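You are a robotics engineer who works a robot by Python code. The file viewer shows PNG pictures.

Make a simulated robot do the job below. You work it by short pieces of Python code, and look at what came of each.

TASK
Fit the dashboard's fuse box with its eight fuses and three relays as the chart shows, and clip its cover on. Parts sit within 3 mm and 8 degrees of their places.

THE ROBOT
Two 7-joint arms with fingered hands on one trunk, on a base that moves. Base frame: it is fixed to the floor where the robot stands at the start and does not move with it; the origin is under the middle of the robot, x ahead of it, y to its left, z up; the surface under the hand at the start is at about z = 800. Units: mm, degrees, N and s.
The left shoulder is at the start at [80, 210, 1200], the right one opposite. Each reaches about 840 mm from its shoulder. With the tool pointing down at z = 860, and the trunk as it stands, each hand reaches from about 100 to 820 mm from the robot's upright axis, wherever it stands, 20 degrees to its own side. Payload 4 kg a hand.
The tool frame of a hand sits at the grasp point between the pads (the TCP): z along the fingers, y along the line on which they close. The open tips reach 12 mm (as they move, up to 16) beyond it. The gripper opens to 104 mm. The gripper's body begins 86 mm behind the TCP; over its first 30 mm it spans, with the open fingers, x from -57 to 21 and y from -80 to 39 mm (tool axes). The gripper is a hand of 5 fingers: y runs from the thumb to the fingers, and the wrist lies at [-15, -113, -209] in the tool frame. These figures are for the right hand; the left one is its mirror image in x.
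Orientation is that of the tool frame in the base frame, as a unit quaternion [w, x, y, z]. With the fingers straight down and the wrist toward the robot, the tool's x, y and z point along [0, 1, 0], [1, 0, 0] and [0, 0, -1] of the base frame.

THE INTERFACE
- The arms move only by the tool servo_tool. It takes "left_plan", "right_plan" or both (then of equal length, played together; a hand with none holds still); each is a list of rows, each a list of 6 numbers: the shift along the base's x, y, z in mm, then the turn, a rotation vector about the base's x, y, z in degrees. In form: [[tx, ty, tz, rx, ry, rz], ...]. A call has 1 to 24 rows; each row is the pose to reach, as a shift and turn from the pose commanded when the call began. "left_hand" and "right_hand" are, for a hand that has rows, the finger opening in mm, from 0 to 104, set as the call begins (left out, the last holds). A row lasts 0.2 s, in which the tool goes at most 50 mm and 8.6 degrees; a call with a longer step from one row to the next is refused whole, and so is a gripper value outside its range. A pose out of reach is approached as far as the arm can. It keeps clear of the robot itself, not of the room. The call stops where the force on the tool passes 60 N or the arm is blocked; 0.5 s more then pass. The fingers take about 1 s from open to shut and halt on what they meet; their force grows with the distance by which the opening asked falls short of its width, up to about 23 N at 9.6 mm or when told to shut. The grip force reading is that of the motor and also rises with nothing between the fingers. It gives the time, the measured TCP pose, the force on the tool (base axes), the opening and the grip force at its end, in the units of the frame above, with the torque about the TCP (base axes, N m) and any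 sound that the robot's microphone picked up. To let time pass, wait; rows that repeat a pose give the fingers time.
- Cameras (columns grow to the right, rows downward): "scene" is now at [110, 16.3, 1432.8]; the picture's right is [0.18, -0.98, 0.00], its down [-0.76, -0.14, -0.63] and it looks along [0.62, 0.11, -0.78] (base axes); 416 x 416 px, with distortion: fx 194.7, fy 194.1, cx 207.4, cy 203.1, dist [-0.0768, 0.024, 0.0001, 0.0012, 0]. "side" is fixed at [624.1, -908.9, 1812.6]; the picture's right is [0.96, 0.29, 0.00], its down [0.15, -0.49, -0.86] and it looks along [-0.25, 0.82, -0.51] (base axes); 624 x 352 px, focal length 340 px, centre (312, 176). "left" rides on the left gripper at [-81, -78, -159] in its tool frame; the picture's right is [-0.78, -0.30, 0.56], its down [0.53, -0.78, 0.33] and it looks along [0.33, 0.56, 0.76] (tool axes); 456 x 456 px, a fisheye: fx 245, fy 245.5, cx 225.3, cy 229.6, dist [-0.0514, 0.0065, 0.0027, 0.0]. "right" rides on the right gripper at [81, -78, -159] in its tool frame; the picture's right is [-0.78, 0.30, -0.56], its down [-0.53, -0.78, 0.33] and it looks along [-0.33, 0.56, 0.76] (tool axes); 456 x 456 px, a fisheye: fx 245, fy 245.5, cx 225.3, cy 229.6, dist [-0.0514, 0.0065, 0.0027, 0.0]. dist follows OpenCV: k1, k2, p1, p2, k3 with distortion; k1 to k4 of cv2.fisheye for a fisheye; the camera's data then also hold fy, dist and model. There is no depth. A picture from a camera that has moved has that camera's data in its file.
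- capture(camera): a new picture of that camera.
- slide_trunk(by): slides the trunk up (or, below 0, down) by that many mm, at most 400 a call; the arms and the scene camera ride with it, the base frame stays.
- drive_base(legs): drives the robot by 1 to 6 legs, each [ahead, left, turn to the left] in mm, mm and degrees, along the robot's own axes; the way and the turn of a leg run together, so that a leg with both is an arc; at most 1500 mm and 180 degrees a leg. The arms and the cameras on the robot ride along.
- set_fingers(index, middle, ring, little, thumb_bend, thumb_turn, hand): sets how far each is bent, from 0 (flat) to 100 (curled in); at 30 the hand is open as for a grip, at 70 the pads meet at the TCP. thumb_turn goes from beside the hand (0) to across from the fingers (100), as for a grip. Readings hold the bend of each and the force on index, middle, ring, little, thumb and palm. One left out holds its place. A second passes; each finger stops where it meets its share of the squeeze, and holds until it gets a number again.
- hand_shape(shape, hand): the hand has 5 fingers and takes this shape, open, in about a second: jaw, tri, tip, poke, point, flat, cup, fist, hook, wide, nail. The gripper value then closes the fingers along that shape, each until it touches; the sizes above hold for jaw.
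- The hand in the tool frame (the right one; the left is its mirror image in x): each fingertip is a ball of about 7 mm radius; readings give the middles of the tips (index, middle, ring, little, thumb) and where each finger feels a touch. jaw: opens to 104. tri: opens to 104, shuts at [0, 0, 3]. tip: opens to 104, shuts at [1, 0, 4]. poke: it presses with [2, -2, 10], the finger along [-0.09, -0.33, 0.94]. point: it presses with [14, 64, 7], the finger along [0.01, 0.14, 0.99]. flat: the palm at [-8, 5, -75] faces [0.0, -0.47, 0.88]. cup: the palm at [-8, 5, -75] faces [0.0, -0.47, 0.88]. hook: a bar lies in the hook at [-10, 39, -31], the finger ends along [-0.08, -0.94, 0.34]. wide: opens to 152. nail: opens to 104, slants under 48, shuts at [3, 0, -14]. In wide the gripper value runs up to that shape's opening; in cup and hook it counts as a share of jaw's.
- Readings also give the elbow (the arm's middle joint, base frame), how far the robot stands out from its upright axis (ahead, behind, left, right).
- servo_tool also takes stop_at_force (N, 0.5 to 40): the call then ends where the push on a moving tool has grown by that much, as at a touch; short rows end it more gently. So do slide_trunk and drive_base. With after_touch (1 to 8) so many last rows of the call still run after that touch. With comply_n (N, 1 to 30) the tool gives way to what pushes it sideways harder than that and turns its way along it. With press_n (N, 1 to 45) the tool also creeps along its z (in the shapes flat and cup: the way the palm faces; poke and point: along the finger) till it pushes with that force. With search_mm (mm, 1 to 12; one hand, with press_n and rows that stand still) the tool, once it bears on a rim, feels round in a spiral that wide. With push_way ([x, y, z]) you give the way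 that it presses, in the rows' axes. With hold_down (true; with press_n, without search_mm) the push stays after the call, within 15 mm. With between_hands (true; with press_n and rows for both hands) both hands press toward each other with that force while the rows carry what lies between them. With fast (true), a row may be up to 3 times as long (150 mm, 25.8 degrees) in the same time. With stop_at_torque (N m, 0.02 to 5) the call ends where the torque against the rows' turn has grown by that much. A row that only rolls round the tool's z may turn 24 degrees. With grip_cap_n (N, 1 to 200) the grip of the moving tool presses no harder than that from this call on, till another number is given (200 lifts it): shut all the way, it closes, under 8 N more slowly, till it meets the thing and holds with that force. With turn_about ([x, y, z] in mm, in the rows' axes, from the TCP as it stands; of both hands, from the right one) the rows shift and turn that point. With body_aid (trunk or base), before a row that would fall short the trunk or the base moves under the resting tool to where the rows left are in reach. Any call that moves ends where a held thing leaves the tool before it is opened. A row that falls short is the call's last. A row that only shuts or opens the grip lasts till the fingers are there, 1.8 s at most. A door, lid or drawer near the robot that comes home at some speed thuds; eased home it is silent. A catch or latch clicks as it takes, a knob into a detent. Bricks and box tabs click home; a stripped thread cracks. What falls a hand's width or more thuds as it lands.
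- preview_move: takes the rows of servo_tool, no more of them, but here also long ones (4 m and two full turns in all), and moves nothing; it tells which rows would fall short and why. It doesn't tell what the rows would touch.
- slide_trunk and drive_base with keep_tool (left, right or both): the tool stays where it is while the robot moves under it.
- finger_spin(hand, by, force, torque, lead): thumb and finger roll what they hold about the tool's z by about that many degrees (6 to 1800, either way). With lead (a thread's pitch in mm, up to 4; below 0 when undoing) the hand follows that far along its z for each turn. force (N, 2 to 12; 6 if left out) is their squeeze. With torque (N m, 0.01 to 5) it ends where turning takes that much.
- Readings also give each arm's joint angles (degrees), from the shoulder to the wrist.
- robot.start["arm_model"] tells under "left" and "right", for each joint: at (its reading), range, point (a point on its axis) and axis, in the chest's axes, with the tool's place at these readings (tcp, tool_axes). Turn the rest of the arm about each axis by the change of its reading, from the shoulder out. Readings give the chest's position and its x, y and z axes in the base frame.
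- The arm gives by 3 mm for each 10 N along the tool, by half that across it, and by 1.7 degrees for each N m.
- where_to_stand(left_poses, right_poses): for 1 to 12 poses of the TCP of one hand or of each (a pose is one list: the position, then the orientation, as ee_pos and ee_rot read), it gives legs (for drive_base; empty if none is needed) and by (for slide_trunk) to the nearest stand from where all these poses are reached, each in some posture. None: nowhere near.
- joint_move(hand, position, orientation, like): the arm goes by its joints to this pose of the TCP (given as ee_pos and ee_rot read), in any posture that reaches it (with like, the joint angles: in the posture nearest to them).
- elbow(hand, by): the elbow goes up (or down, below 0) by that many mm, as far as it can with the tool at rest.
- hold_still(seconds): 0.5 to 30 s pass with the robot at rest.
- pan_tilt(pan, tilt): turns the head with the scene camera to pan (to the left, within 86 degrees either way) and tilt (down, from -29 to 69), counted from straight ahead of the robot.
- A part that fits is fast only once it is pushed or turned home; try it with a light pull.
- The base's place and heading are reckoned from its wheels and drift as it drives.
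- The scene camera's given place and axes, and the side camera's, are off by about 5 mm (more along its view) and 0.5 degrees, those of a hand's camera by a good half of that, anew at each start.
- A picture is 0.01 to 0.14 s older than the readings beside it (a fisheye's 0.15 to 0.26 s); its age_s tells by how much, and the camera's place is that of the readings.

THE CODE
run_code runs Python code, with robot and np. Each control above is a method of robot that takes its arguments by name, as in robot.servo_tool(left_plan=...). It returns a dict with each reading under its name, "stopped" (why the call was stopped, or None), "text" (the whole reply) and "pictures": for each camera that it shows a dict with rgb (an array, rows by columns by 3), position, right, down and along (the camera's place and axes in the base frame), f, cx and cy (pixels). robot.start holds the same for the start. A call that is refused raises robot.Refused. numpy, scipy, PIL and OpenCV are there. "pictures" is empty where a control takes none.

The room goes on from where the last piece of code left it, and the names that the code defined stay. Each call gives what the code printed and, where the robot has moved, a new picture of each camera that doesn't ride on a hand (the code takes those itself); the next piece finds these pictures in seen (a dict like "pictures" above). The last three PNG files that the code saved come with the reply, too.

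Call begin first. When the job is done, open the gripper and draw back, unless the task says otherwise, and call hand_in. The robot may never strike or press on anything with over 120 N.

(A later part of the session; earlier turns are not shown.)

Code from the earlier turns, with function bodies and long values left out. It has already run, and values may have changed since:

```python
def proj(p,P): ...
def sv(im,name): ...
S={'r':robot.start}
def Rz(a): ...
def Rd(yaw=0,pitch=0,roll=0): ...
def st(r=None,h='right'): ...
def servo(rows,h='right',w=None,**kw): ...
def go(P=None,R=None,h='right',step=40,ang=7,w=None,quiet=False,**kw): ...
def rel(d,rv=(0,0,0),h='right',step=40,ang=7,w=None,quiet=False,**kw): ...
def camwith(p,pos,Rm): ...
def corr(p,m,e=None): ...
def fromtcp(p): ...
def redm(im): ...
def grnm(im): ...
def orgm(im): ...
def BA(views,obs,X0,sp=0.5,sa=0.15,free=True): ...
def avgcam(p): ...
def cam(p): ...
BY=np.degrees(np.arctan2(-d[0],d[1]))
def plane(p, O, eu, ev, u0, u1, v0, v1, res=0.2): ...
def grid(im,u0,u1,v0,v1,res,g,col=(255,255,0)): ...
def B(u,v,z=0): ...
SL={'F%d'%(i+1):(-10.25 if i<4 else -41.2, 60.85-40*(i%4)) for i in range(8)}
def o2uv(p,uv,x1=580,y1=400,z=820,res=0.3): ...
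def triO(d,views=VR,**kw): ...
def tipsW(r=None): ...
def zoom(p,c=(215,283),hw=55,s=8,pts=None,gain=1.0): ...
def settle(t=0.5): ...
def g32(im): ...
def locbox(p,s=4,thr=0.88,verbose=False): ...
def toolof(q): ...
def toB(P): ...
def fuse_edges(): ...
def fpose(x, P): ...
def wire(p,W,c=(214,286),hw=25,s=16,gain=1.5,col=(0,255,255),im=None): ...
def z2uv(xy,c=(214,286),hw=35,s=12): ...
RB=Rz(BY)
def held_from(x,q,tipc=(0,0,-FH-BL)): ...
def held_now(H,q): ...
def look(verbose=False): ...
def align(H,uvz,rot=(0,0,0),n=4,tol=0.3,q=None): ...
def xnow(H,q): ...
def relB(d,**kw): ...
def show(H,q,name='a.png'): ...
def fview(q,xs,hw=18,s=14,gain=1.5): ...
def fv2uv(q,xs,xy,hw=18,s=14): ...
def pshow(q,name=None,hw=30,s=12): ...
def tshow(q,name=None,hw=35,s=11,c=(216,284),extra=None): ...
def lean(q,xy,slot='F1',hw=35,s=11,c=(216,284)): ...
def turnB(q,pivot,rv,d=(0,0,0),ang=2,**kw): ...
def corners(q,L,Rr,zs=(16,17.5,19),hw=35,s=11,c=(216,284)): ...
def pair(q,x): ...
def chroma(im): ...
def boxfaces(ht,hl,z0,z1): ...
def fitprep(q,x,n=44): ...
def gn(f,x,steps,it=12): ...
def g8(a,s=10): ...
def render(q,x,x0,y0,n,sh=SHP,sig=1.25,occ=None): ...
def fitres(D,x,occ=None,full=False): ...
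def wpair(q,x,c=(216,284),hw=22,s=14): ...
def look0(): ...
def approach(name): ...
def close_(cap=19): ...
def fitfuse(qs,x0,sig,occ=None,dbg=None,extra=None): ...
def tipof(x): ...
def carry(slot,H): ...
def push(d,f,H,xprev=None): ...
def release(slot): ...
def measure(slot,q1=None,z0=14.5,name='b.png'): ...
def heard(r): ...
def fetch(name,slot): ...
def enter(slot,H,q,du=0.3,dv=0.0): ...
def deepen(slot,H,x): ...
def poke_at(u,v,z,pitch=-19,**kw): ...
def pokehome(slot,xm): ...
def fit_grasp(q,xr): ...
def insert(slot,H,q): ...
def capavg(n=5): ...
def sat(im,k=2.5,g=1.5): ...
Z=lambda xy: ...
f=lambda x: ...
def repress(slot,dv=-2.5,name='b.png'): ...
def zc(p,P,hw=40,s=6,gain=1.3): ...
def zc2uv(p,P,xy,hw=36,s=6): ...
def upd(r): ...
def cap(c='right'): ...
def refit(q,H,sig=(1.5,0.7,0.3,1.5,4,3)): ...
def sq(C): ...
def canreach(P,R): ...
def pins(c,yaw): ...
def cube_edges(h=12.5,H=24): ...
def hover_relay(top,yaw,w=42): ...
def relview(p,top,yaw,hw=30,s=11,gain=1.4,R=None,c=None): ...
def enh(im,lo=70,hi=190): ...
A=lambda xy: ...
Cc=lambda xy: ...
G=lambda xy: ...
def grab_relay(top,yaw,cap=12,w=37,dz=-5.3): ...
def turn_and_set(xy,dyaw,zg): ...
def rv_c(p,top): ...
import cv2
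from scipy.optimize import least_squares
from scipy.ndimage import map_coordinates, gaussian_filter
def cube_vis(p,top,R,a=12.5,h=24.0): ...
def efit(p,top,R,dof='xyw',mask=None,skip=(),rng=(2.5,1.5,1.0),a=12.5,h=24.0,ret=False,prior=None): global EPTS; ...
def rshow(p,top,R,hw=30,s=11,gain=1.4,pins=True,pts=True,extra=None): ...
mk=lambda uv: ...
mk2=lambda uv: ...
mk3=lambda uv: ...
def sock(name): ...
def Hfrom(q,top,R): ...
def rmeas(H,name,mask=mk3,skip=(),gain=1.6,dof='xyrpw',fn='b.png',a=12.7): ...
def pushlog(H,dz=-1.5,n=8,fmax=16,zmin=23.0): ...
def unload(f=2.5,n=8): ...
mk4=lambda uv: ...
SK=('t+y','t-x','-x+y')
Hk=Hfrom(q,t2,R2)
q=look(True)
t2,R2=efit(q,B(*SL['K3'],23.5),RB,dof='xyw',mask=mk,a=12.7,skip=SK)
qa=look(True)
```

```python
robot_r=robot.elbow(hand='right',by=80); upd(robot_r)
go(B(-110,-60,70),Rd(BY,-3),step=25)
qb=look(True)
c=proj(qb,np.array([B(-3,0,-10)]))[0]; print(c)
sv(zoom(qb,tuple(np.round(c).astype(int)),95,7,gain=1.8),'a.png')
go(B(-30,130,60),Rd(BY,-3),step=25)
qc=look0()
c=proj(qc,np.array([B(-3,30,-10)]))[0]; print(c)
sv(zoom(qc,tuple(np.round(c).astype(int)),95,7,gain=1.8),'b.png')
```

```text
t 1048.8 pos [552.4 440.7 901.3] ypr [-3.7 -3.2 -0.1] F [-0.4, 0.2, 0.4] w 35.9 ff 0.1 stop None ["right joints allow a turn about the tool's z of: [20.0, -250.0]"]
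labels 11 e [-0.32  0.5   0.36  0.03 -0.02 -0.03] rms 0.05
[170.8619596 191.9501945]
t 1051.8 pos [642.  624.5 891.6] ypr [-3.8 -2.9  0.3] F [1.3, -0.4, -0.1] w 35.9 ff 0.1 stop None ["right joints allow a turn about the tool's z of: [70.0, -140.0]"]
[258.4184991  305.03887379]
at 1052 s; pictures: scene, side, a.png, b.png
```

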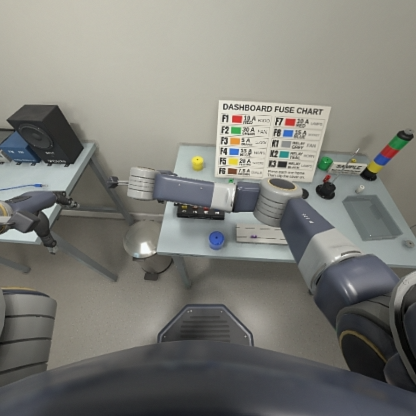

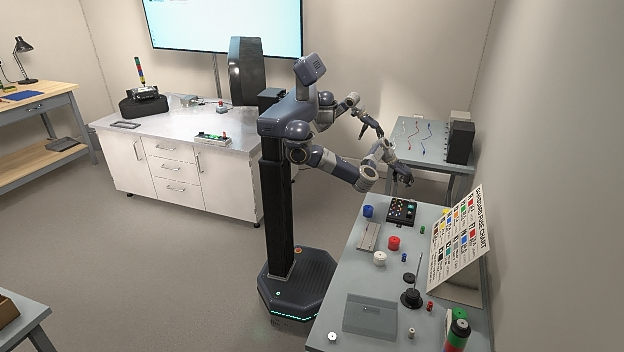

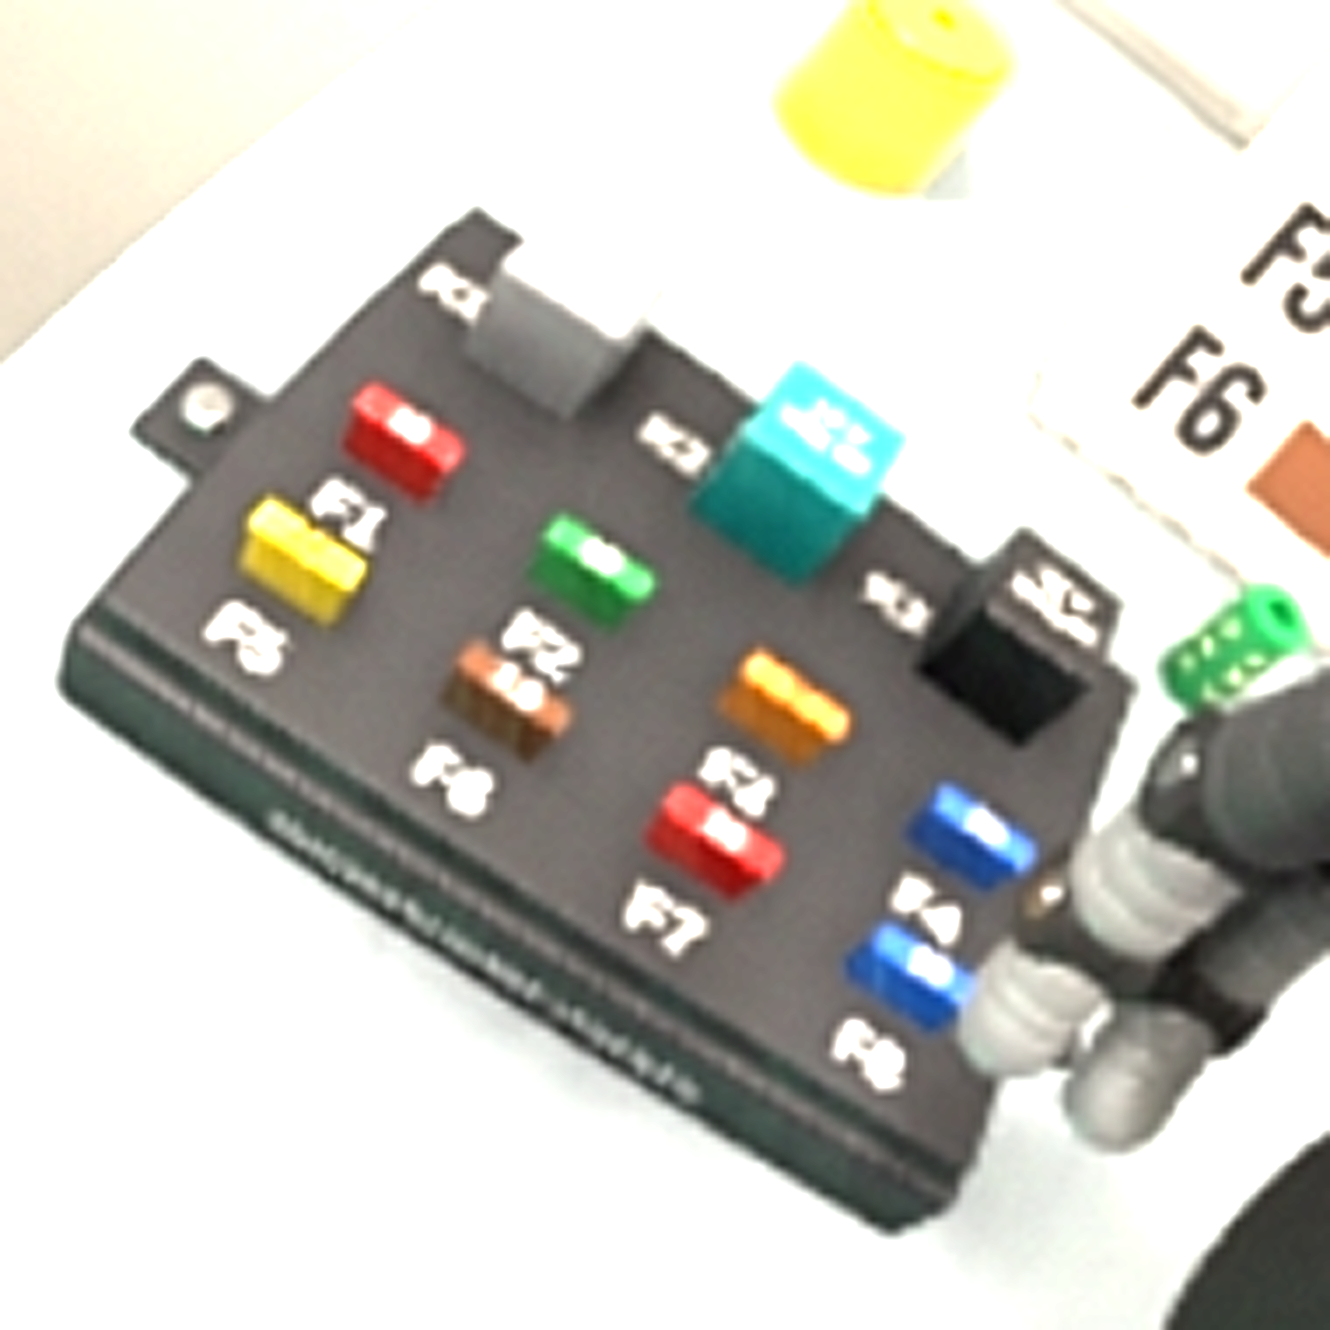

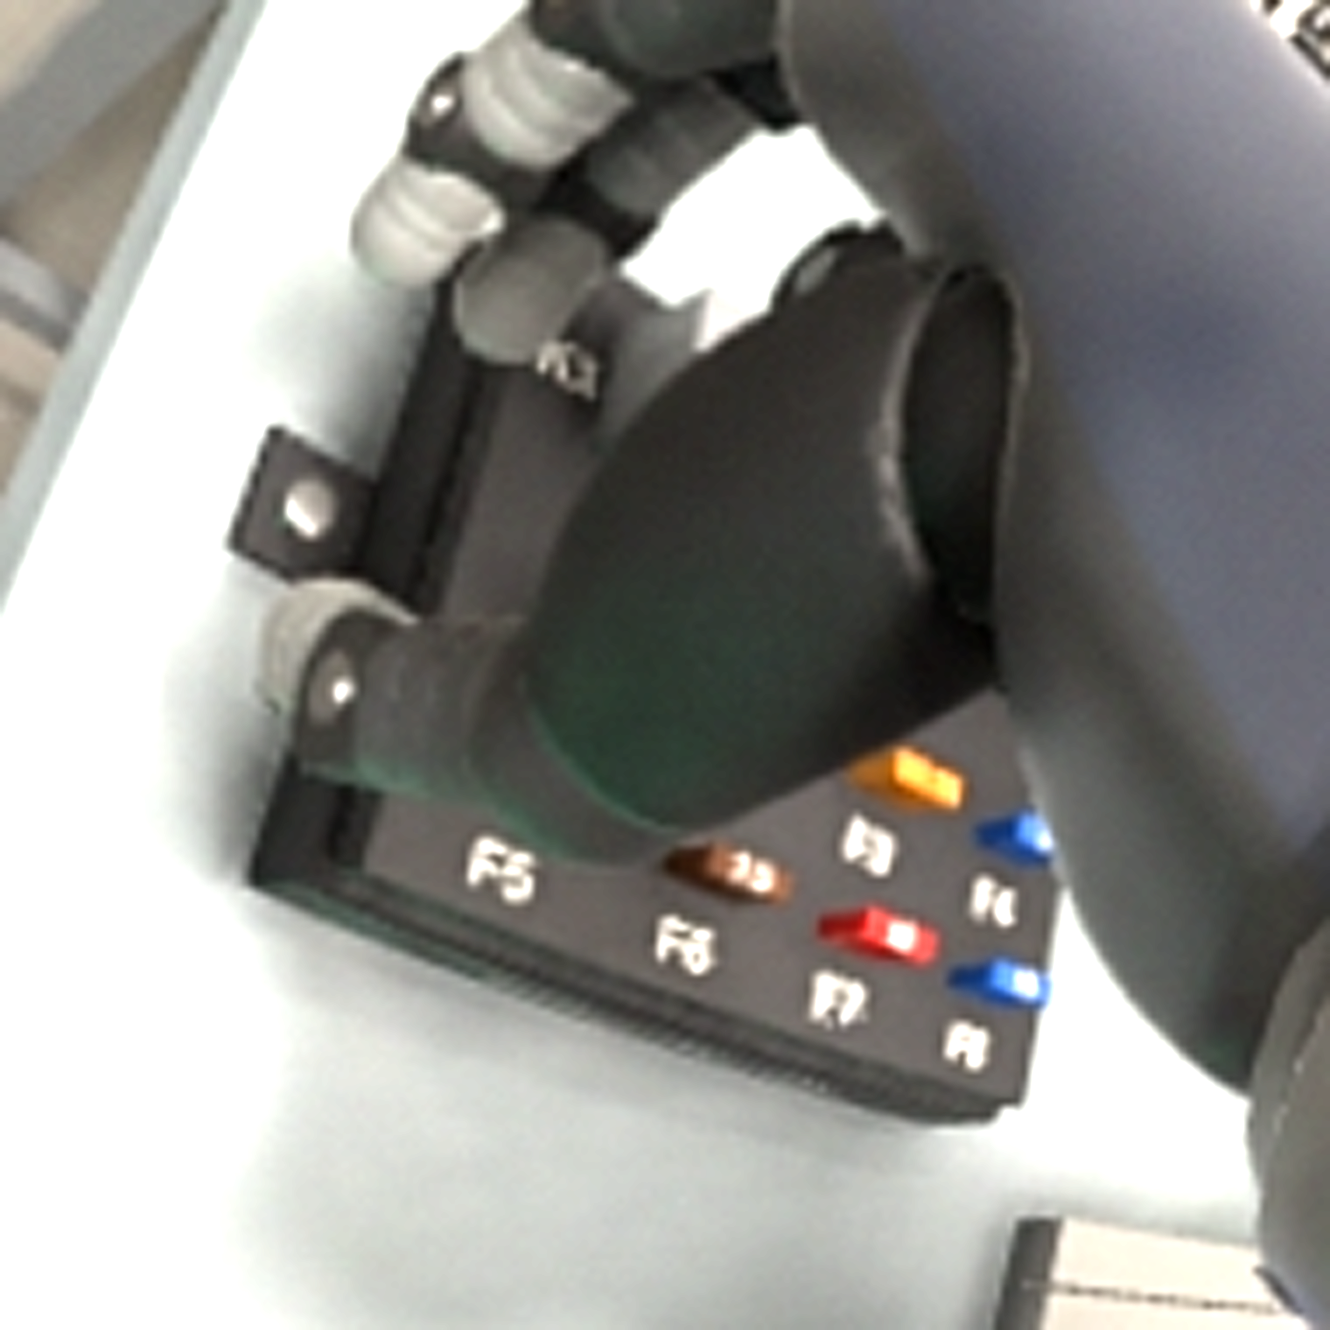

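```python
def boxedges(d=10,w=3):
    E=[]
    def rect(u0,u1,v0,v1,z):
        P=[B(u0,v0,z),B(u1,v0,z),B(u1,v1,z),B(u0,v1,z)]
        return [(P[i],P[(i+1)%4]) for i in range(4)]
    return rect(-63,57,-83,84.8,0)+rect(-63,57,-83,84.8,-d)+rect(-63-w,57+w,-83-w,84.8+w,-d)+rect(-63-w,57+w,-83-w,84.8+w,-30.5)
def eshow(p,E,c,hw,s,gain=1.5,cols=None,both=True,hh=None):
    hh=hh or hw
    c=np.array(c); img=np.asarray(p['rgb'],np.float32)
    M=np.array([[1/s,0,c[0]-hw],[0,1/s,c[1]-hh]],np.float32)
    z=cv2.warpAffine(img,M,(int(2*hw*s),int(2*hh*s)),flags=cv2.INTER_CUBIC|cv2.WARP_INVERSE_MAP)
    z=np.clip(z*gain,0,255).astype(np.uint8); z2=z.copy()
    for i,(A,Bq) in enumerate(E):
        P=np.linspace(A,Bq,20); uv=(proj(p,P)-(c-[hw,hh]))*s
        col=cols[i] if cols else [(0,255,255),(255,0,0),(255,255,0),(0,255,0),(255,0,255)][(i//4)%5]
        cv2.polylines(z2,[np.round(uv*16).astype(np.int32)],False,col,1,cv2.LINE_AA,4)
    return np.hstack([z,z2]) if both else z2
sv(eshow(qb,boxedges(),(115,205),45,10,gain=2.5),'a.png')
go([600,560,950],Rd(-4,-3),step=35,quiet=True)
print(canreach([597,-146,855],Rd(-87,-3)))
go([560,100,960],Rd(-30,-3),step=40,quiet=True)
go([560,-130,950],Rd(-87,-3),step=35)
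print(S['r']['right_elbow'],S['r']['right_joint angles'])
c1=look0()
sv(zoom(c1,(228,228),228,3),'b.png')
```

```text
every row is in reach
t 1059.5 pos [ 559.9 -131.   947.5] ypr [-87.1  -3.    0.2] F [0.7, -0.1, 0.2] w 35.9 ff 0.1 stop None ["right joints allow a turn about the tool's z of: [90.0, -160.0]"]
[247.2, -1.5, 1074.7] [79.4, 67.4, -72.0, 81.1, 24.5, -95.0, 76.2]
at 1060 s; pictures: scene, side, a.png, b.png
```

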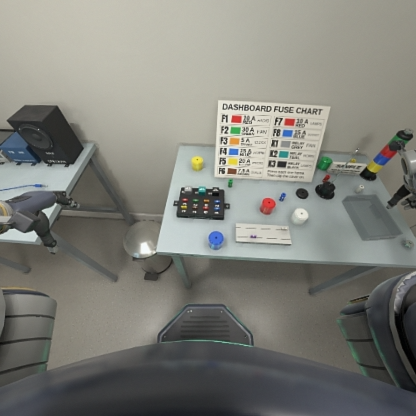

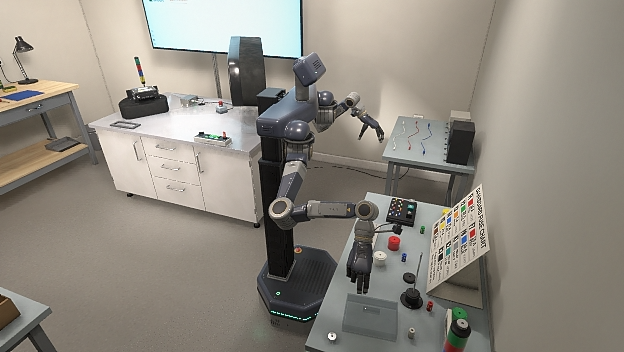

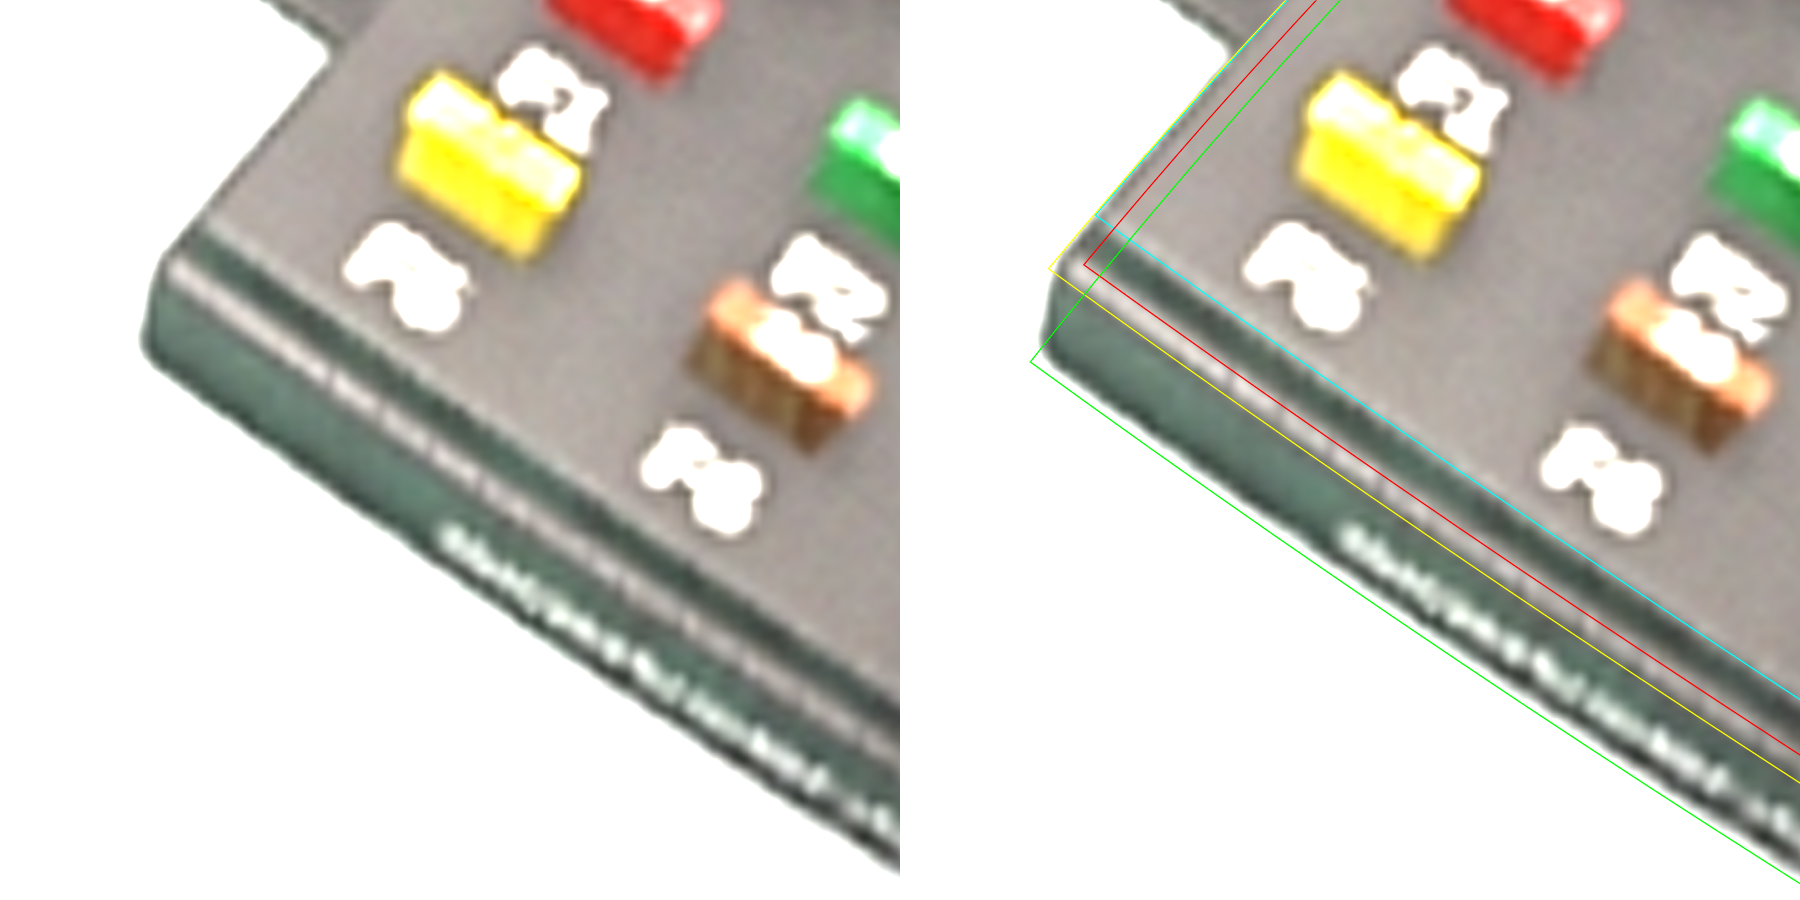

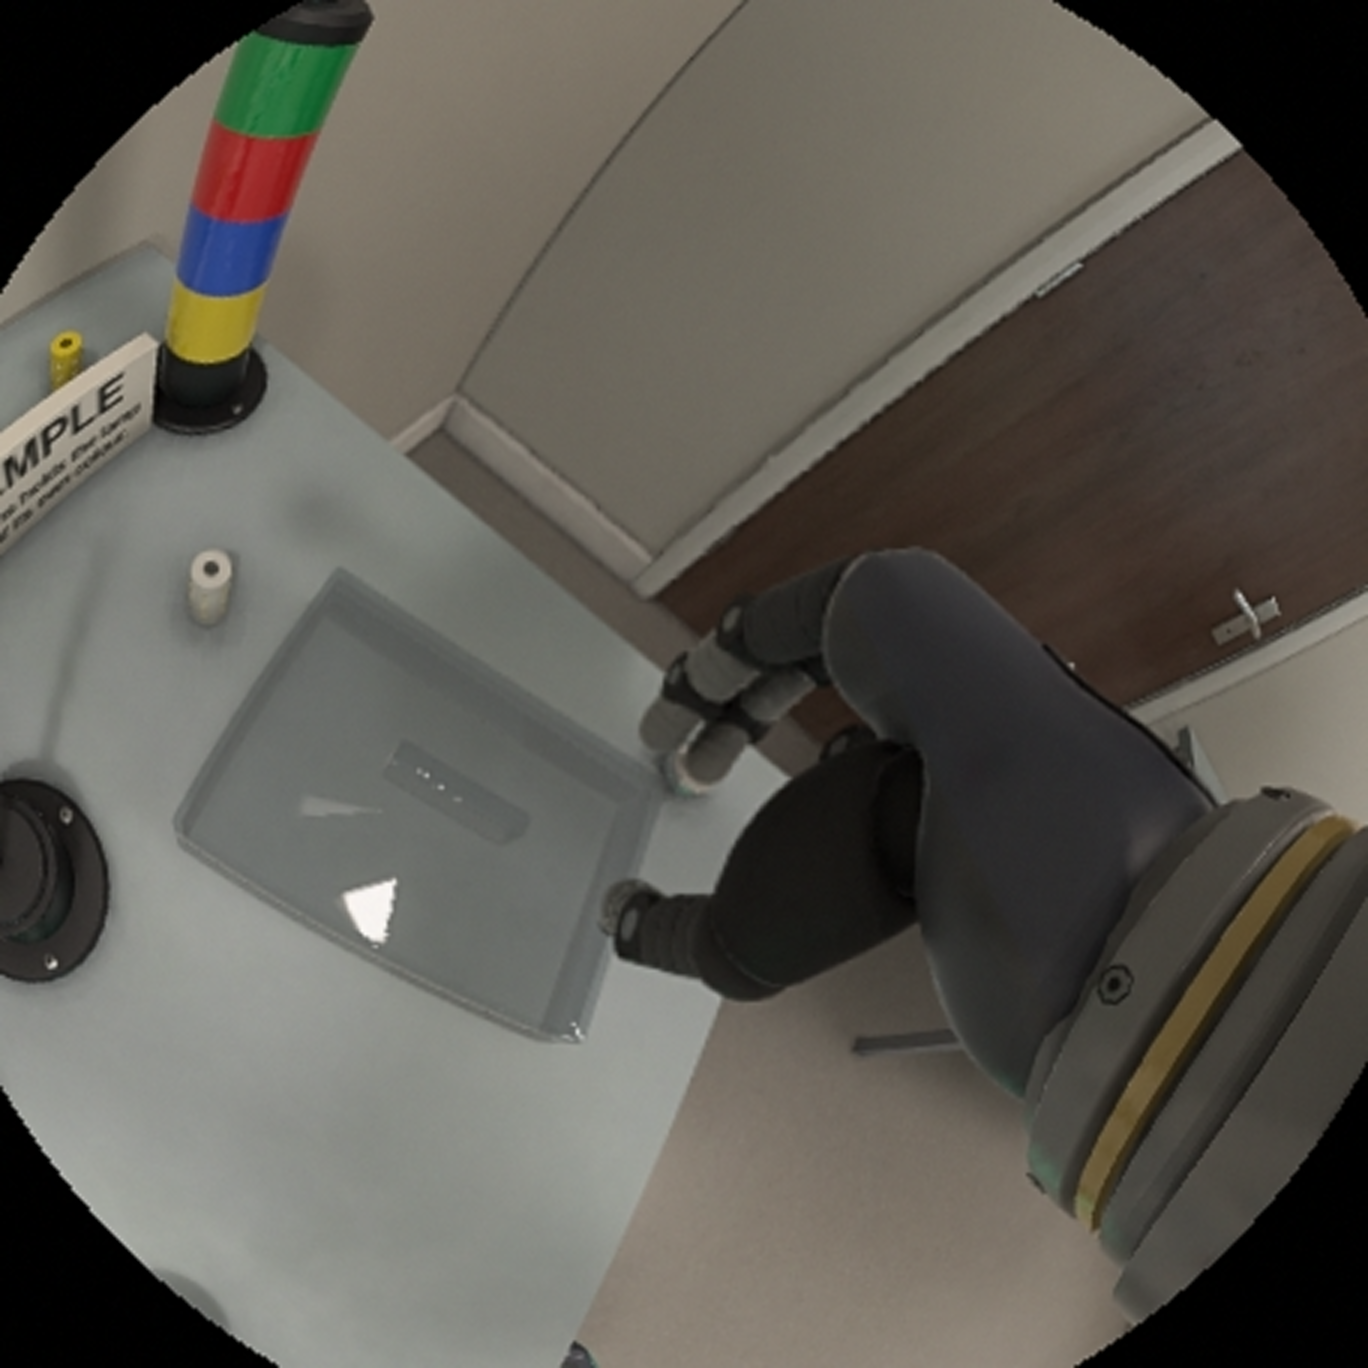

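```python
CVW=[c1]
for P,yaw in (((500,-80,915),-87),((480,-200,915),-50),((520,-240,925),-10)):
    print(canreach(list(P),Rd(yaw,-3)))
    go(list(P),Rd(yaw,-3),step=30); settle()
    CVW.append(look0())
def covE(x):
    cx,cy,z0,yaw,L,W,Hc,hl,hw,hh=x[:10]
    R=Rz(yaw); o=np.array([cx,cy,z0])
    def rect(a,b,z):
        P=[o+R.apply(v) for v in ([-a,-b,z],[a,-b,z],[a,b,z],[-a,b,z])]
        return [(P[i],P[(i+1)%4]) for i in range(4)]
    t=rect(L/2,W/2,Hc); b=rect(L/2,W/2,0); ht=rect(hl/2,hw/2,Hc+hh); hb=rect(hl/2,hw/2,Hc)
    return t+b+ht+hb+[(t[i][0],b[i][0]) for i in range(4)]
xc=[597,-146,801,3,174,126,40,56,9,22]
for i,p in enumerate(CVW[1:]):
    c=np.round(proj(p,np.array([[597,-146,825]]))[0]).astype(int); print(c)
    sv(eshow(p,covE(xc),c,110,4,gain=1.6),f'c{i}.png')
```

```text
every row is in reach
t 1061.2 pos [499.7 -79.6 915. ] ypr [-87.1  -3.1   0.2] F [0.9, -0.2, 0.3] w 35.9 ff 0.0 stop None ["right joints allow a turn about the tool's z of: [100.0, -230.0]"]
every row is in reach
t 1064.1 pos [ 480.5 -199.1  914.5] ypr [-49.9  -2.5   0.1] F [0.4, 0.1, -0.7] w 36.2 ff 0.0 stop None ["right joints allow a turn about the tool's z of: [130.0, -100.0]"]
every row is in reach
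t 1066.8 pos [ 517.3 -241.2  925.4] ypr [-9.7 -3.   0. ] F [-0.8, -0.4, -0.1] w 36.2 ff 0.0 stop None ["right joints allow a turn about the tool's z of: [140.0, -30.0]"]
[132 200]
[ 95 207]
[118 202]
at 1068 s; pictures: scene, side, c0.png, c1.png, c2.png
```

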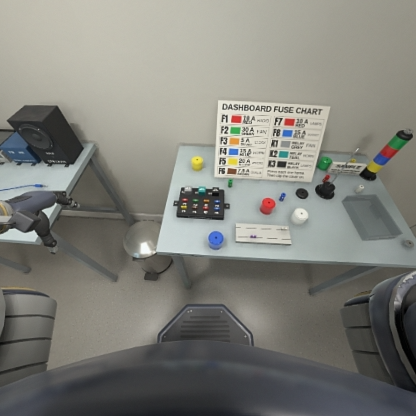

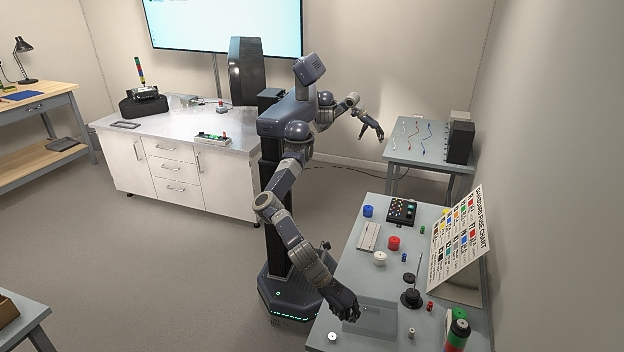

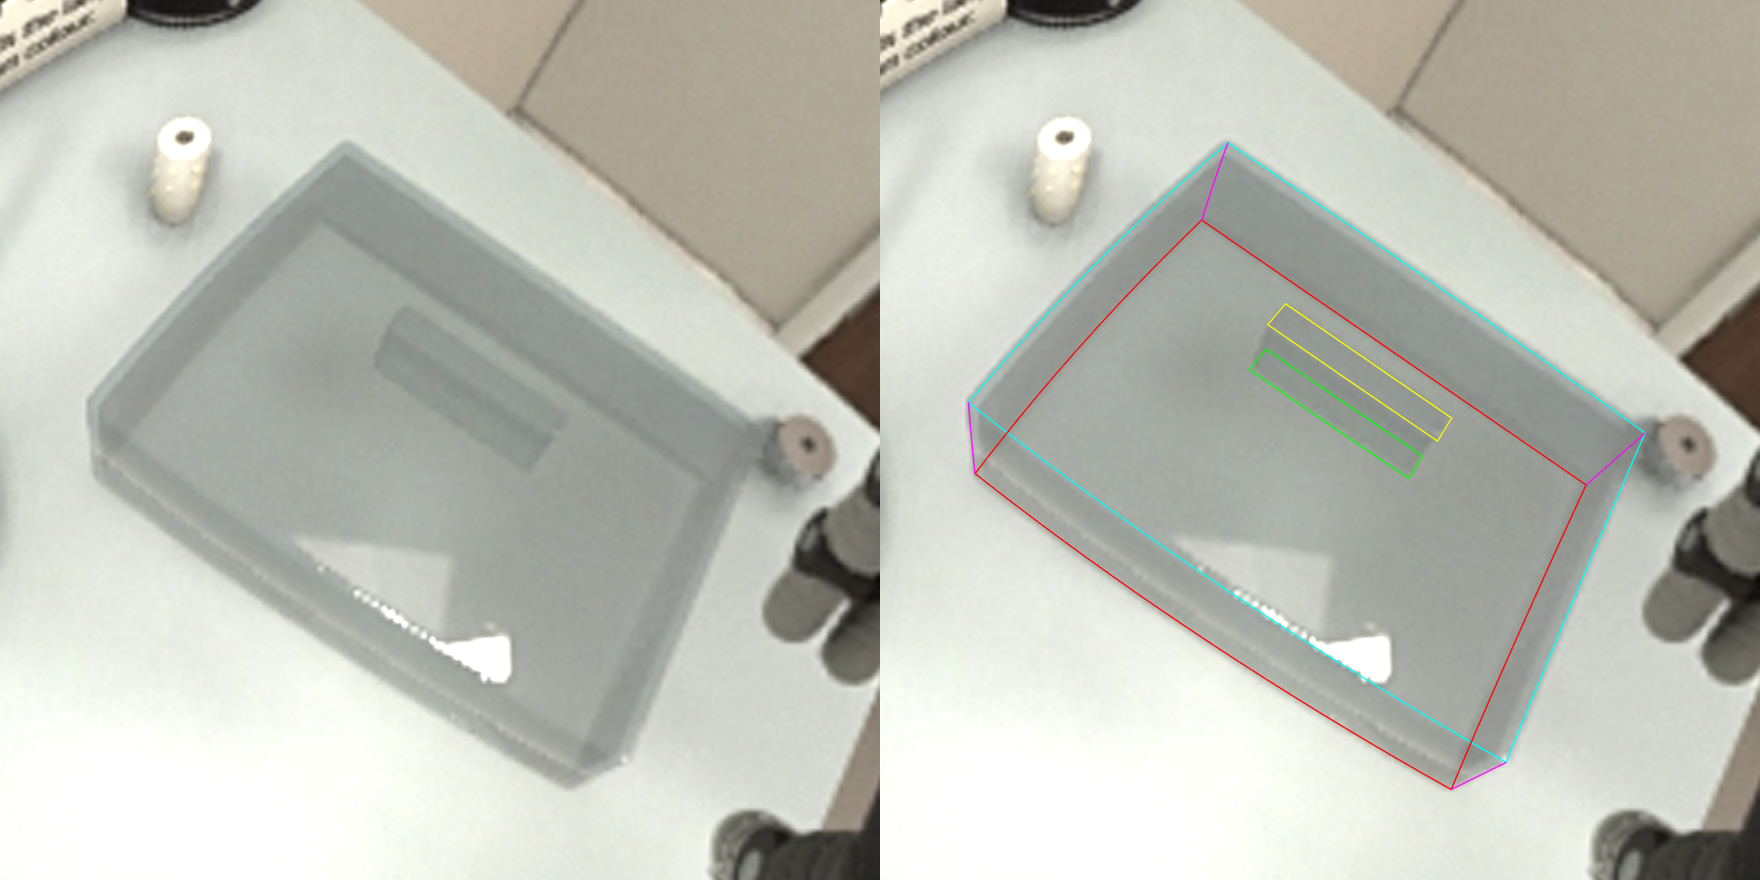

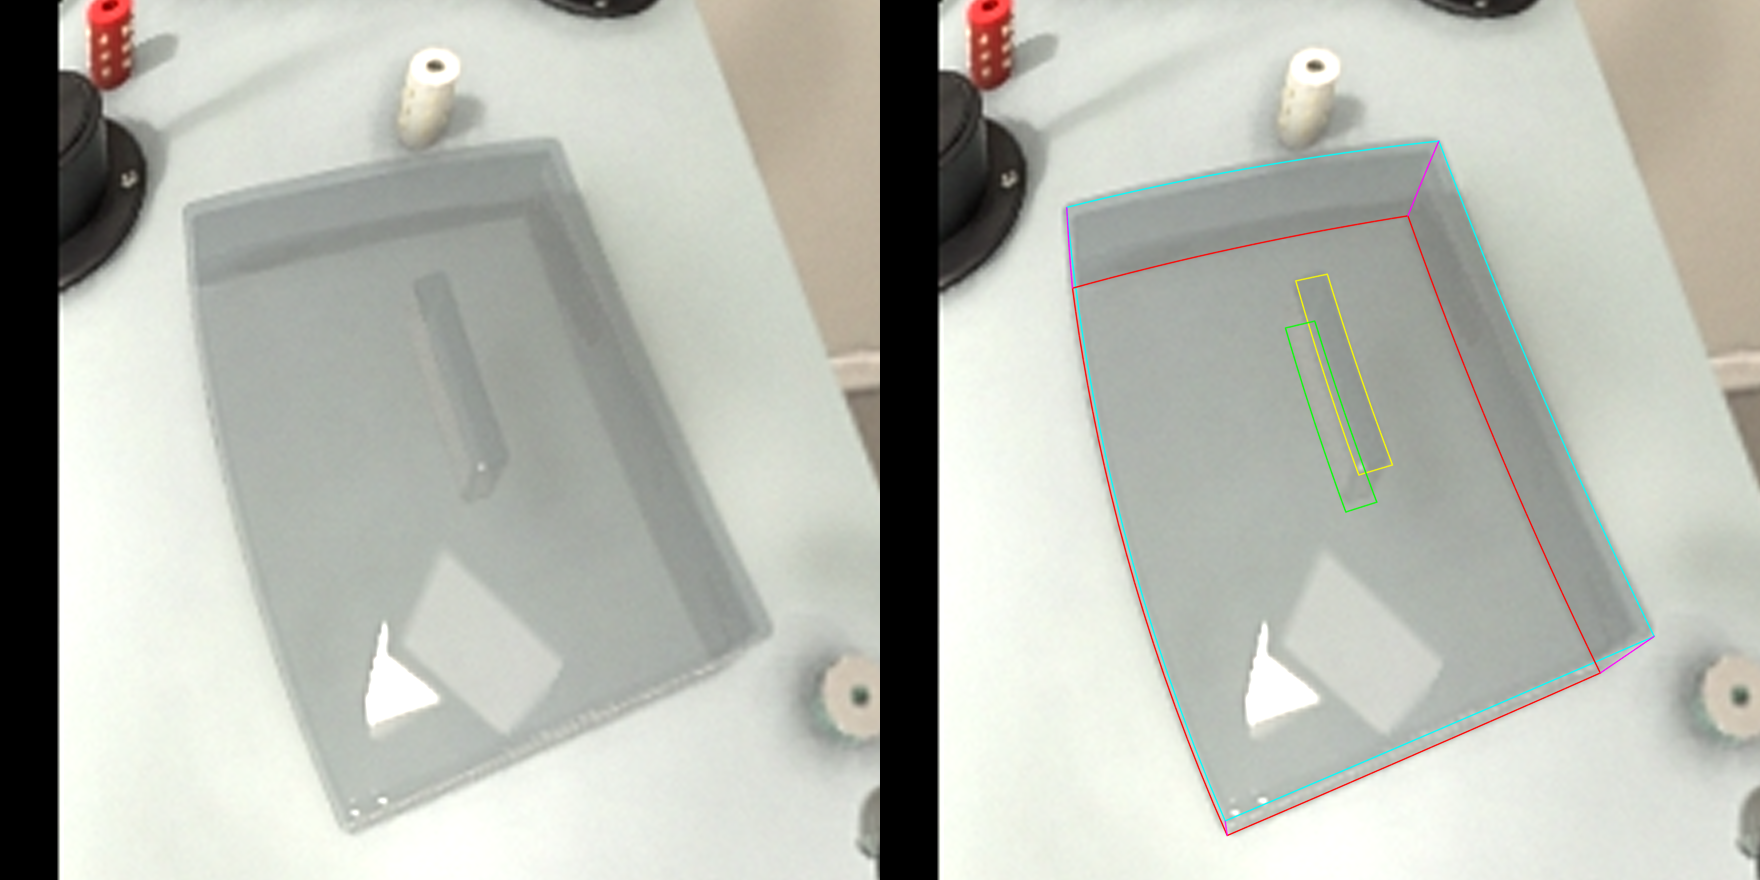

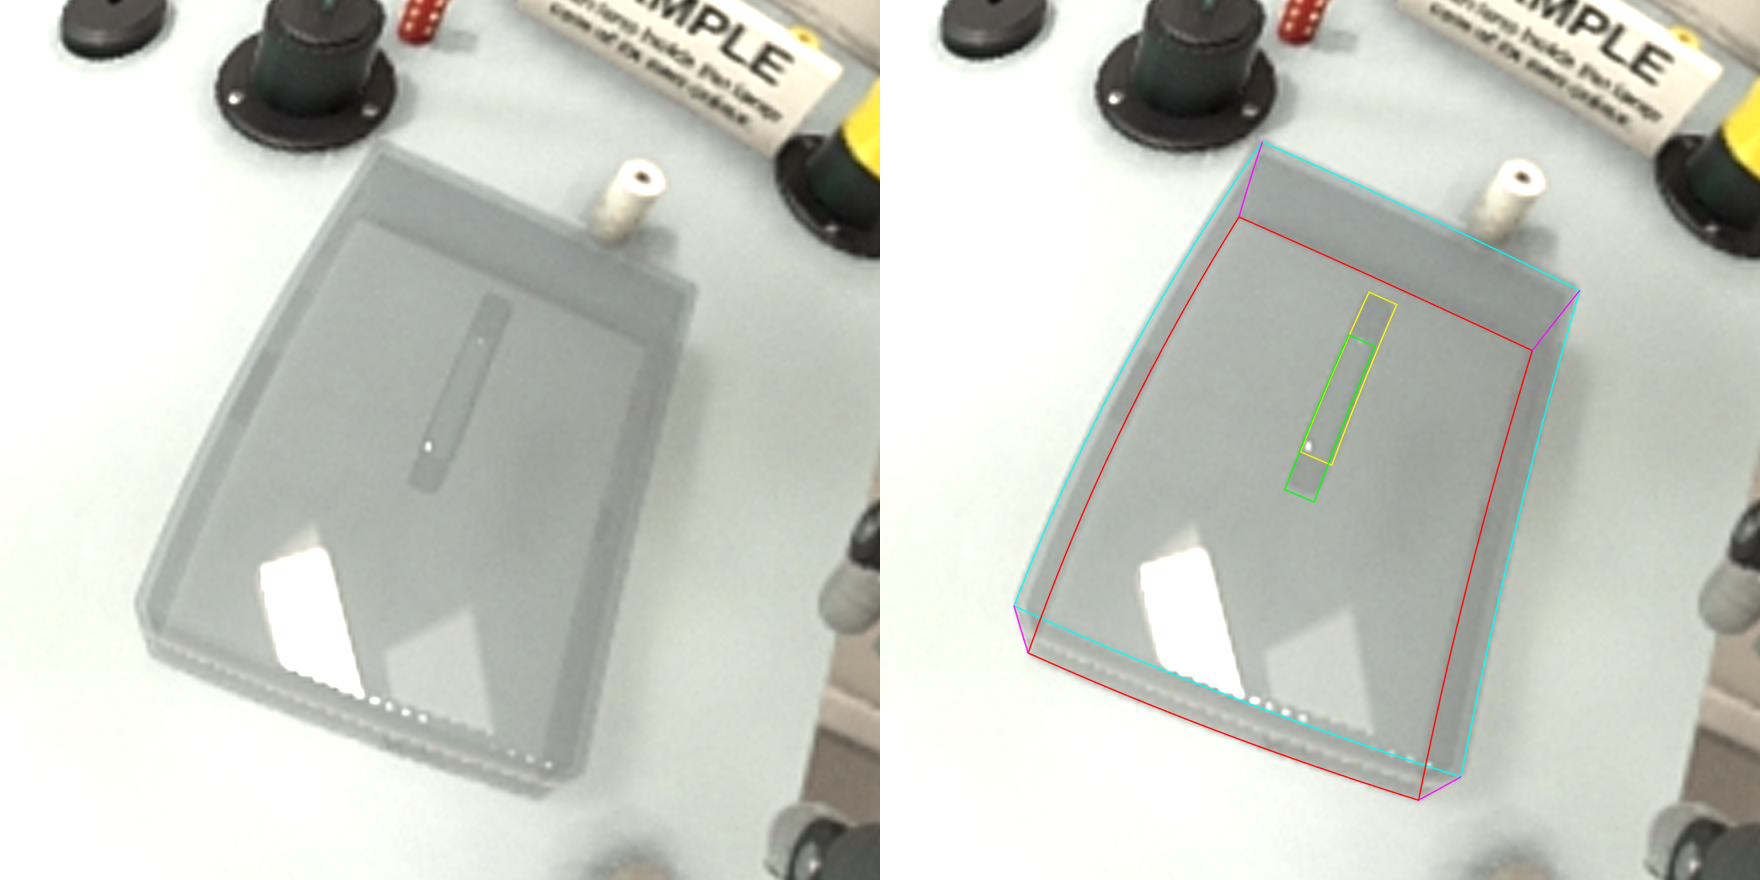

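```python
def edge_pts(p,Wfun,edges,rg,mask=None,n=25,thr=4,lo_t=0.08):
    img=np.asarray(p['rgb'],float)
    G=[gaussian_filter(img[...,k],0.5) for k in range(3)]
    out=[]
    for name,(A,Bq) in edges:
        for t in np.linspace(lo_t,1-lo_t,n):
            uv=proj(p,np.array([A+(Bq-A)*t,A+(Bq-A)*(t+0.01)]))
            if mask is not None and mask(uv[0]): continue
            if not(5<uv[0][0]<450 and 5<uv[0][1]<450): continue
            d=uv[1]-uv[0]; d/=np.linalg.norm(d); nn=np.array([-d[1],d[0]])
            s=np.arange(-rg-0.5,rg+0.51,0.1); vals=np.zeros((3,len(s)))
            for o in (-1.5,-0.75,0,0.75,1.5):
                pts=uv[0]+s[:,None]*nn+o*d
                vals+=np.array([map_coordinates(g,[pts[:,1],pts[:,0]],order=1) for g in G])/5
            g=np.linalg.norm(vals[:,10:]-vals[:,:-10],axis=0); sc=s[5:-5]; k=np.argmax(g)
            if k in (0,len(g)-1) or g[k]<thr: continue
            m=g>0.75*g[k]; lo=hi=k
            while lo>0 and m[lo-1]: lo-=1
            while hi<len(g)-1 and m[hi+1]: hi+=1
            wv=g[lo:hi+1]-0.75*g[k]+1e-6
            out.append((name,t,uv[0]+np.sum(sc[lo:hi+1]*wv)/wv.sum()*nn,nn,min(1,g[k]/15)))
    return out
def cov_edges(o,R,d):
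    Lt,Wt,Lb,Wb,Hc=d
    E={}
    for nm,a,b,z in (('t',Lt/2,Wt/2,Hc),('b',Lb/2,Wb/2,0)):
        E[nm+'+x']=([a,-b,z],[a,b,z]);E[nm+'-x']=([-a,-b,z],[-a,b,z]);E[nm+'+y']=([-a,b,z],[a,b,z]);E[nm+'-y']=([-a,-b,z],[a,-b,z])
    return {k:(o+R.apply(v[0]),o+R.apply(v[1])) for k,v in E.items()}
def cov_sil(p,o,R,d):
    cl=R.inv().apply(np.array(p['position'])-o); a,b=d[0]/2,d[1]/2
    vis={'+x':cl[0]>a,'-x':cl[0]<-a,'+y':cl[1]>b,'-y':cl[1]<-b}
    return [('b' if v else 't')+k for k,v in vis.items()]
x=np.r_[597,-146,3,174,126,174,126,40,np.zeros(12)]
def unp(x,i): return np.array([x[0],x[1],801])+x[8+3*i:11+3*i],Rz(x[2]),x[3:8]
for rg in (3,2,1.2):
    D=[]
    for i,p in enumerate(CVW):
        o,R,d=unp(x,i); E=cov_edges(o,R,d)
        D.append(edge_pts(p,None,[(k,E[k]) for k in cov_sil(p,o,R,d)],rg))
    def res(x):
        r=[]
        for i,p in enumerate(CVW):
            E=cov_edges(*unp(x,i))
            P=np.array([E[k][0]+(E[k][1]-E[k][0])*t for k,t,_,_,_ in D[i]])
            r.append(np.sum((proj(p,P)-np.array([e[2] for e in D[i]]))*np.array([e[3] for e in D[i]]),1)*np.array([e[4] for e in D[i]]))
        return np.r_[np.concatenate(r),x[8:]*1.0]
    o_=least_squares(res,x,loss='soft_l1',f_scale=0.3); x=o_.x
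    print(x.round(2),np.sqrt(np.mean(o_.fun**2)))
XC=x.copy()
p=CVW[3]
sv(np.hstack([zoom(p,(60,255),25,18,gain=1.6),zoom(CVW[1],(55,205),25,18,gain=1.6)]),'a.png')
```

```text
[ 5.9750e+02 -1.4561e+02  3.2900e+00  1.7546e+02  1.2749e+02  1.7631e+02
  1.2841e+02  4.0630e+01 -7.0000e-02  8.7000e-01  4.0000e-02 -3.0000e-02
 -3.9000e-01  1.1000e-01  1.4000e-01 -8.0000e-02  2.3000e-01 -3.0000e-02
  3.0000e-02 -3.5000e-01] 0.2539211856663794
[ 5.9751e+02 -1.4561e+02  3.2900e+00  1.7543e+02  1.2746e+02  1.7634e+02
  1.2839e+02  4.0650e+01 -7.0000e-02  8.8000e-01  5.0000e-02 -4.0000e-02
 -3.8000e-01  1.1000e-01  1.4000e-01 -9.0000e-02  2.1000e-01 -2.0000e-02
  4.0000e-02 -3.4000e-01] 0.2259877107987433
[ 5.9748e+02 -1.4561e+02  3.2900e+00  1.7546e+02  1.2744e+02  1.7622e+02
  1.2837e+02  4.0690e+01 -8.0000e-02  9.1000e-01  1.0000e-01  1.0000e-02
 -4.0000e-01  5.0000e-02  1.2000e-01 -8.0000e-02  2.0000e-01 -5.0000e-02
  4.0000e-02 -3.4000e-01] 0.11837595819338163
at 1068 s; pictures: a.png
```

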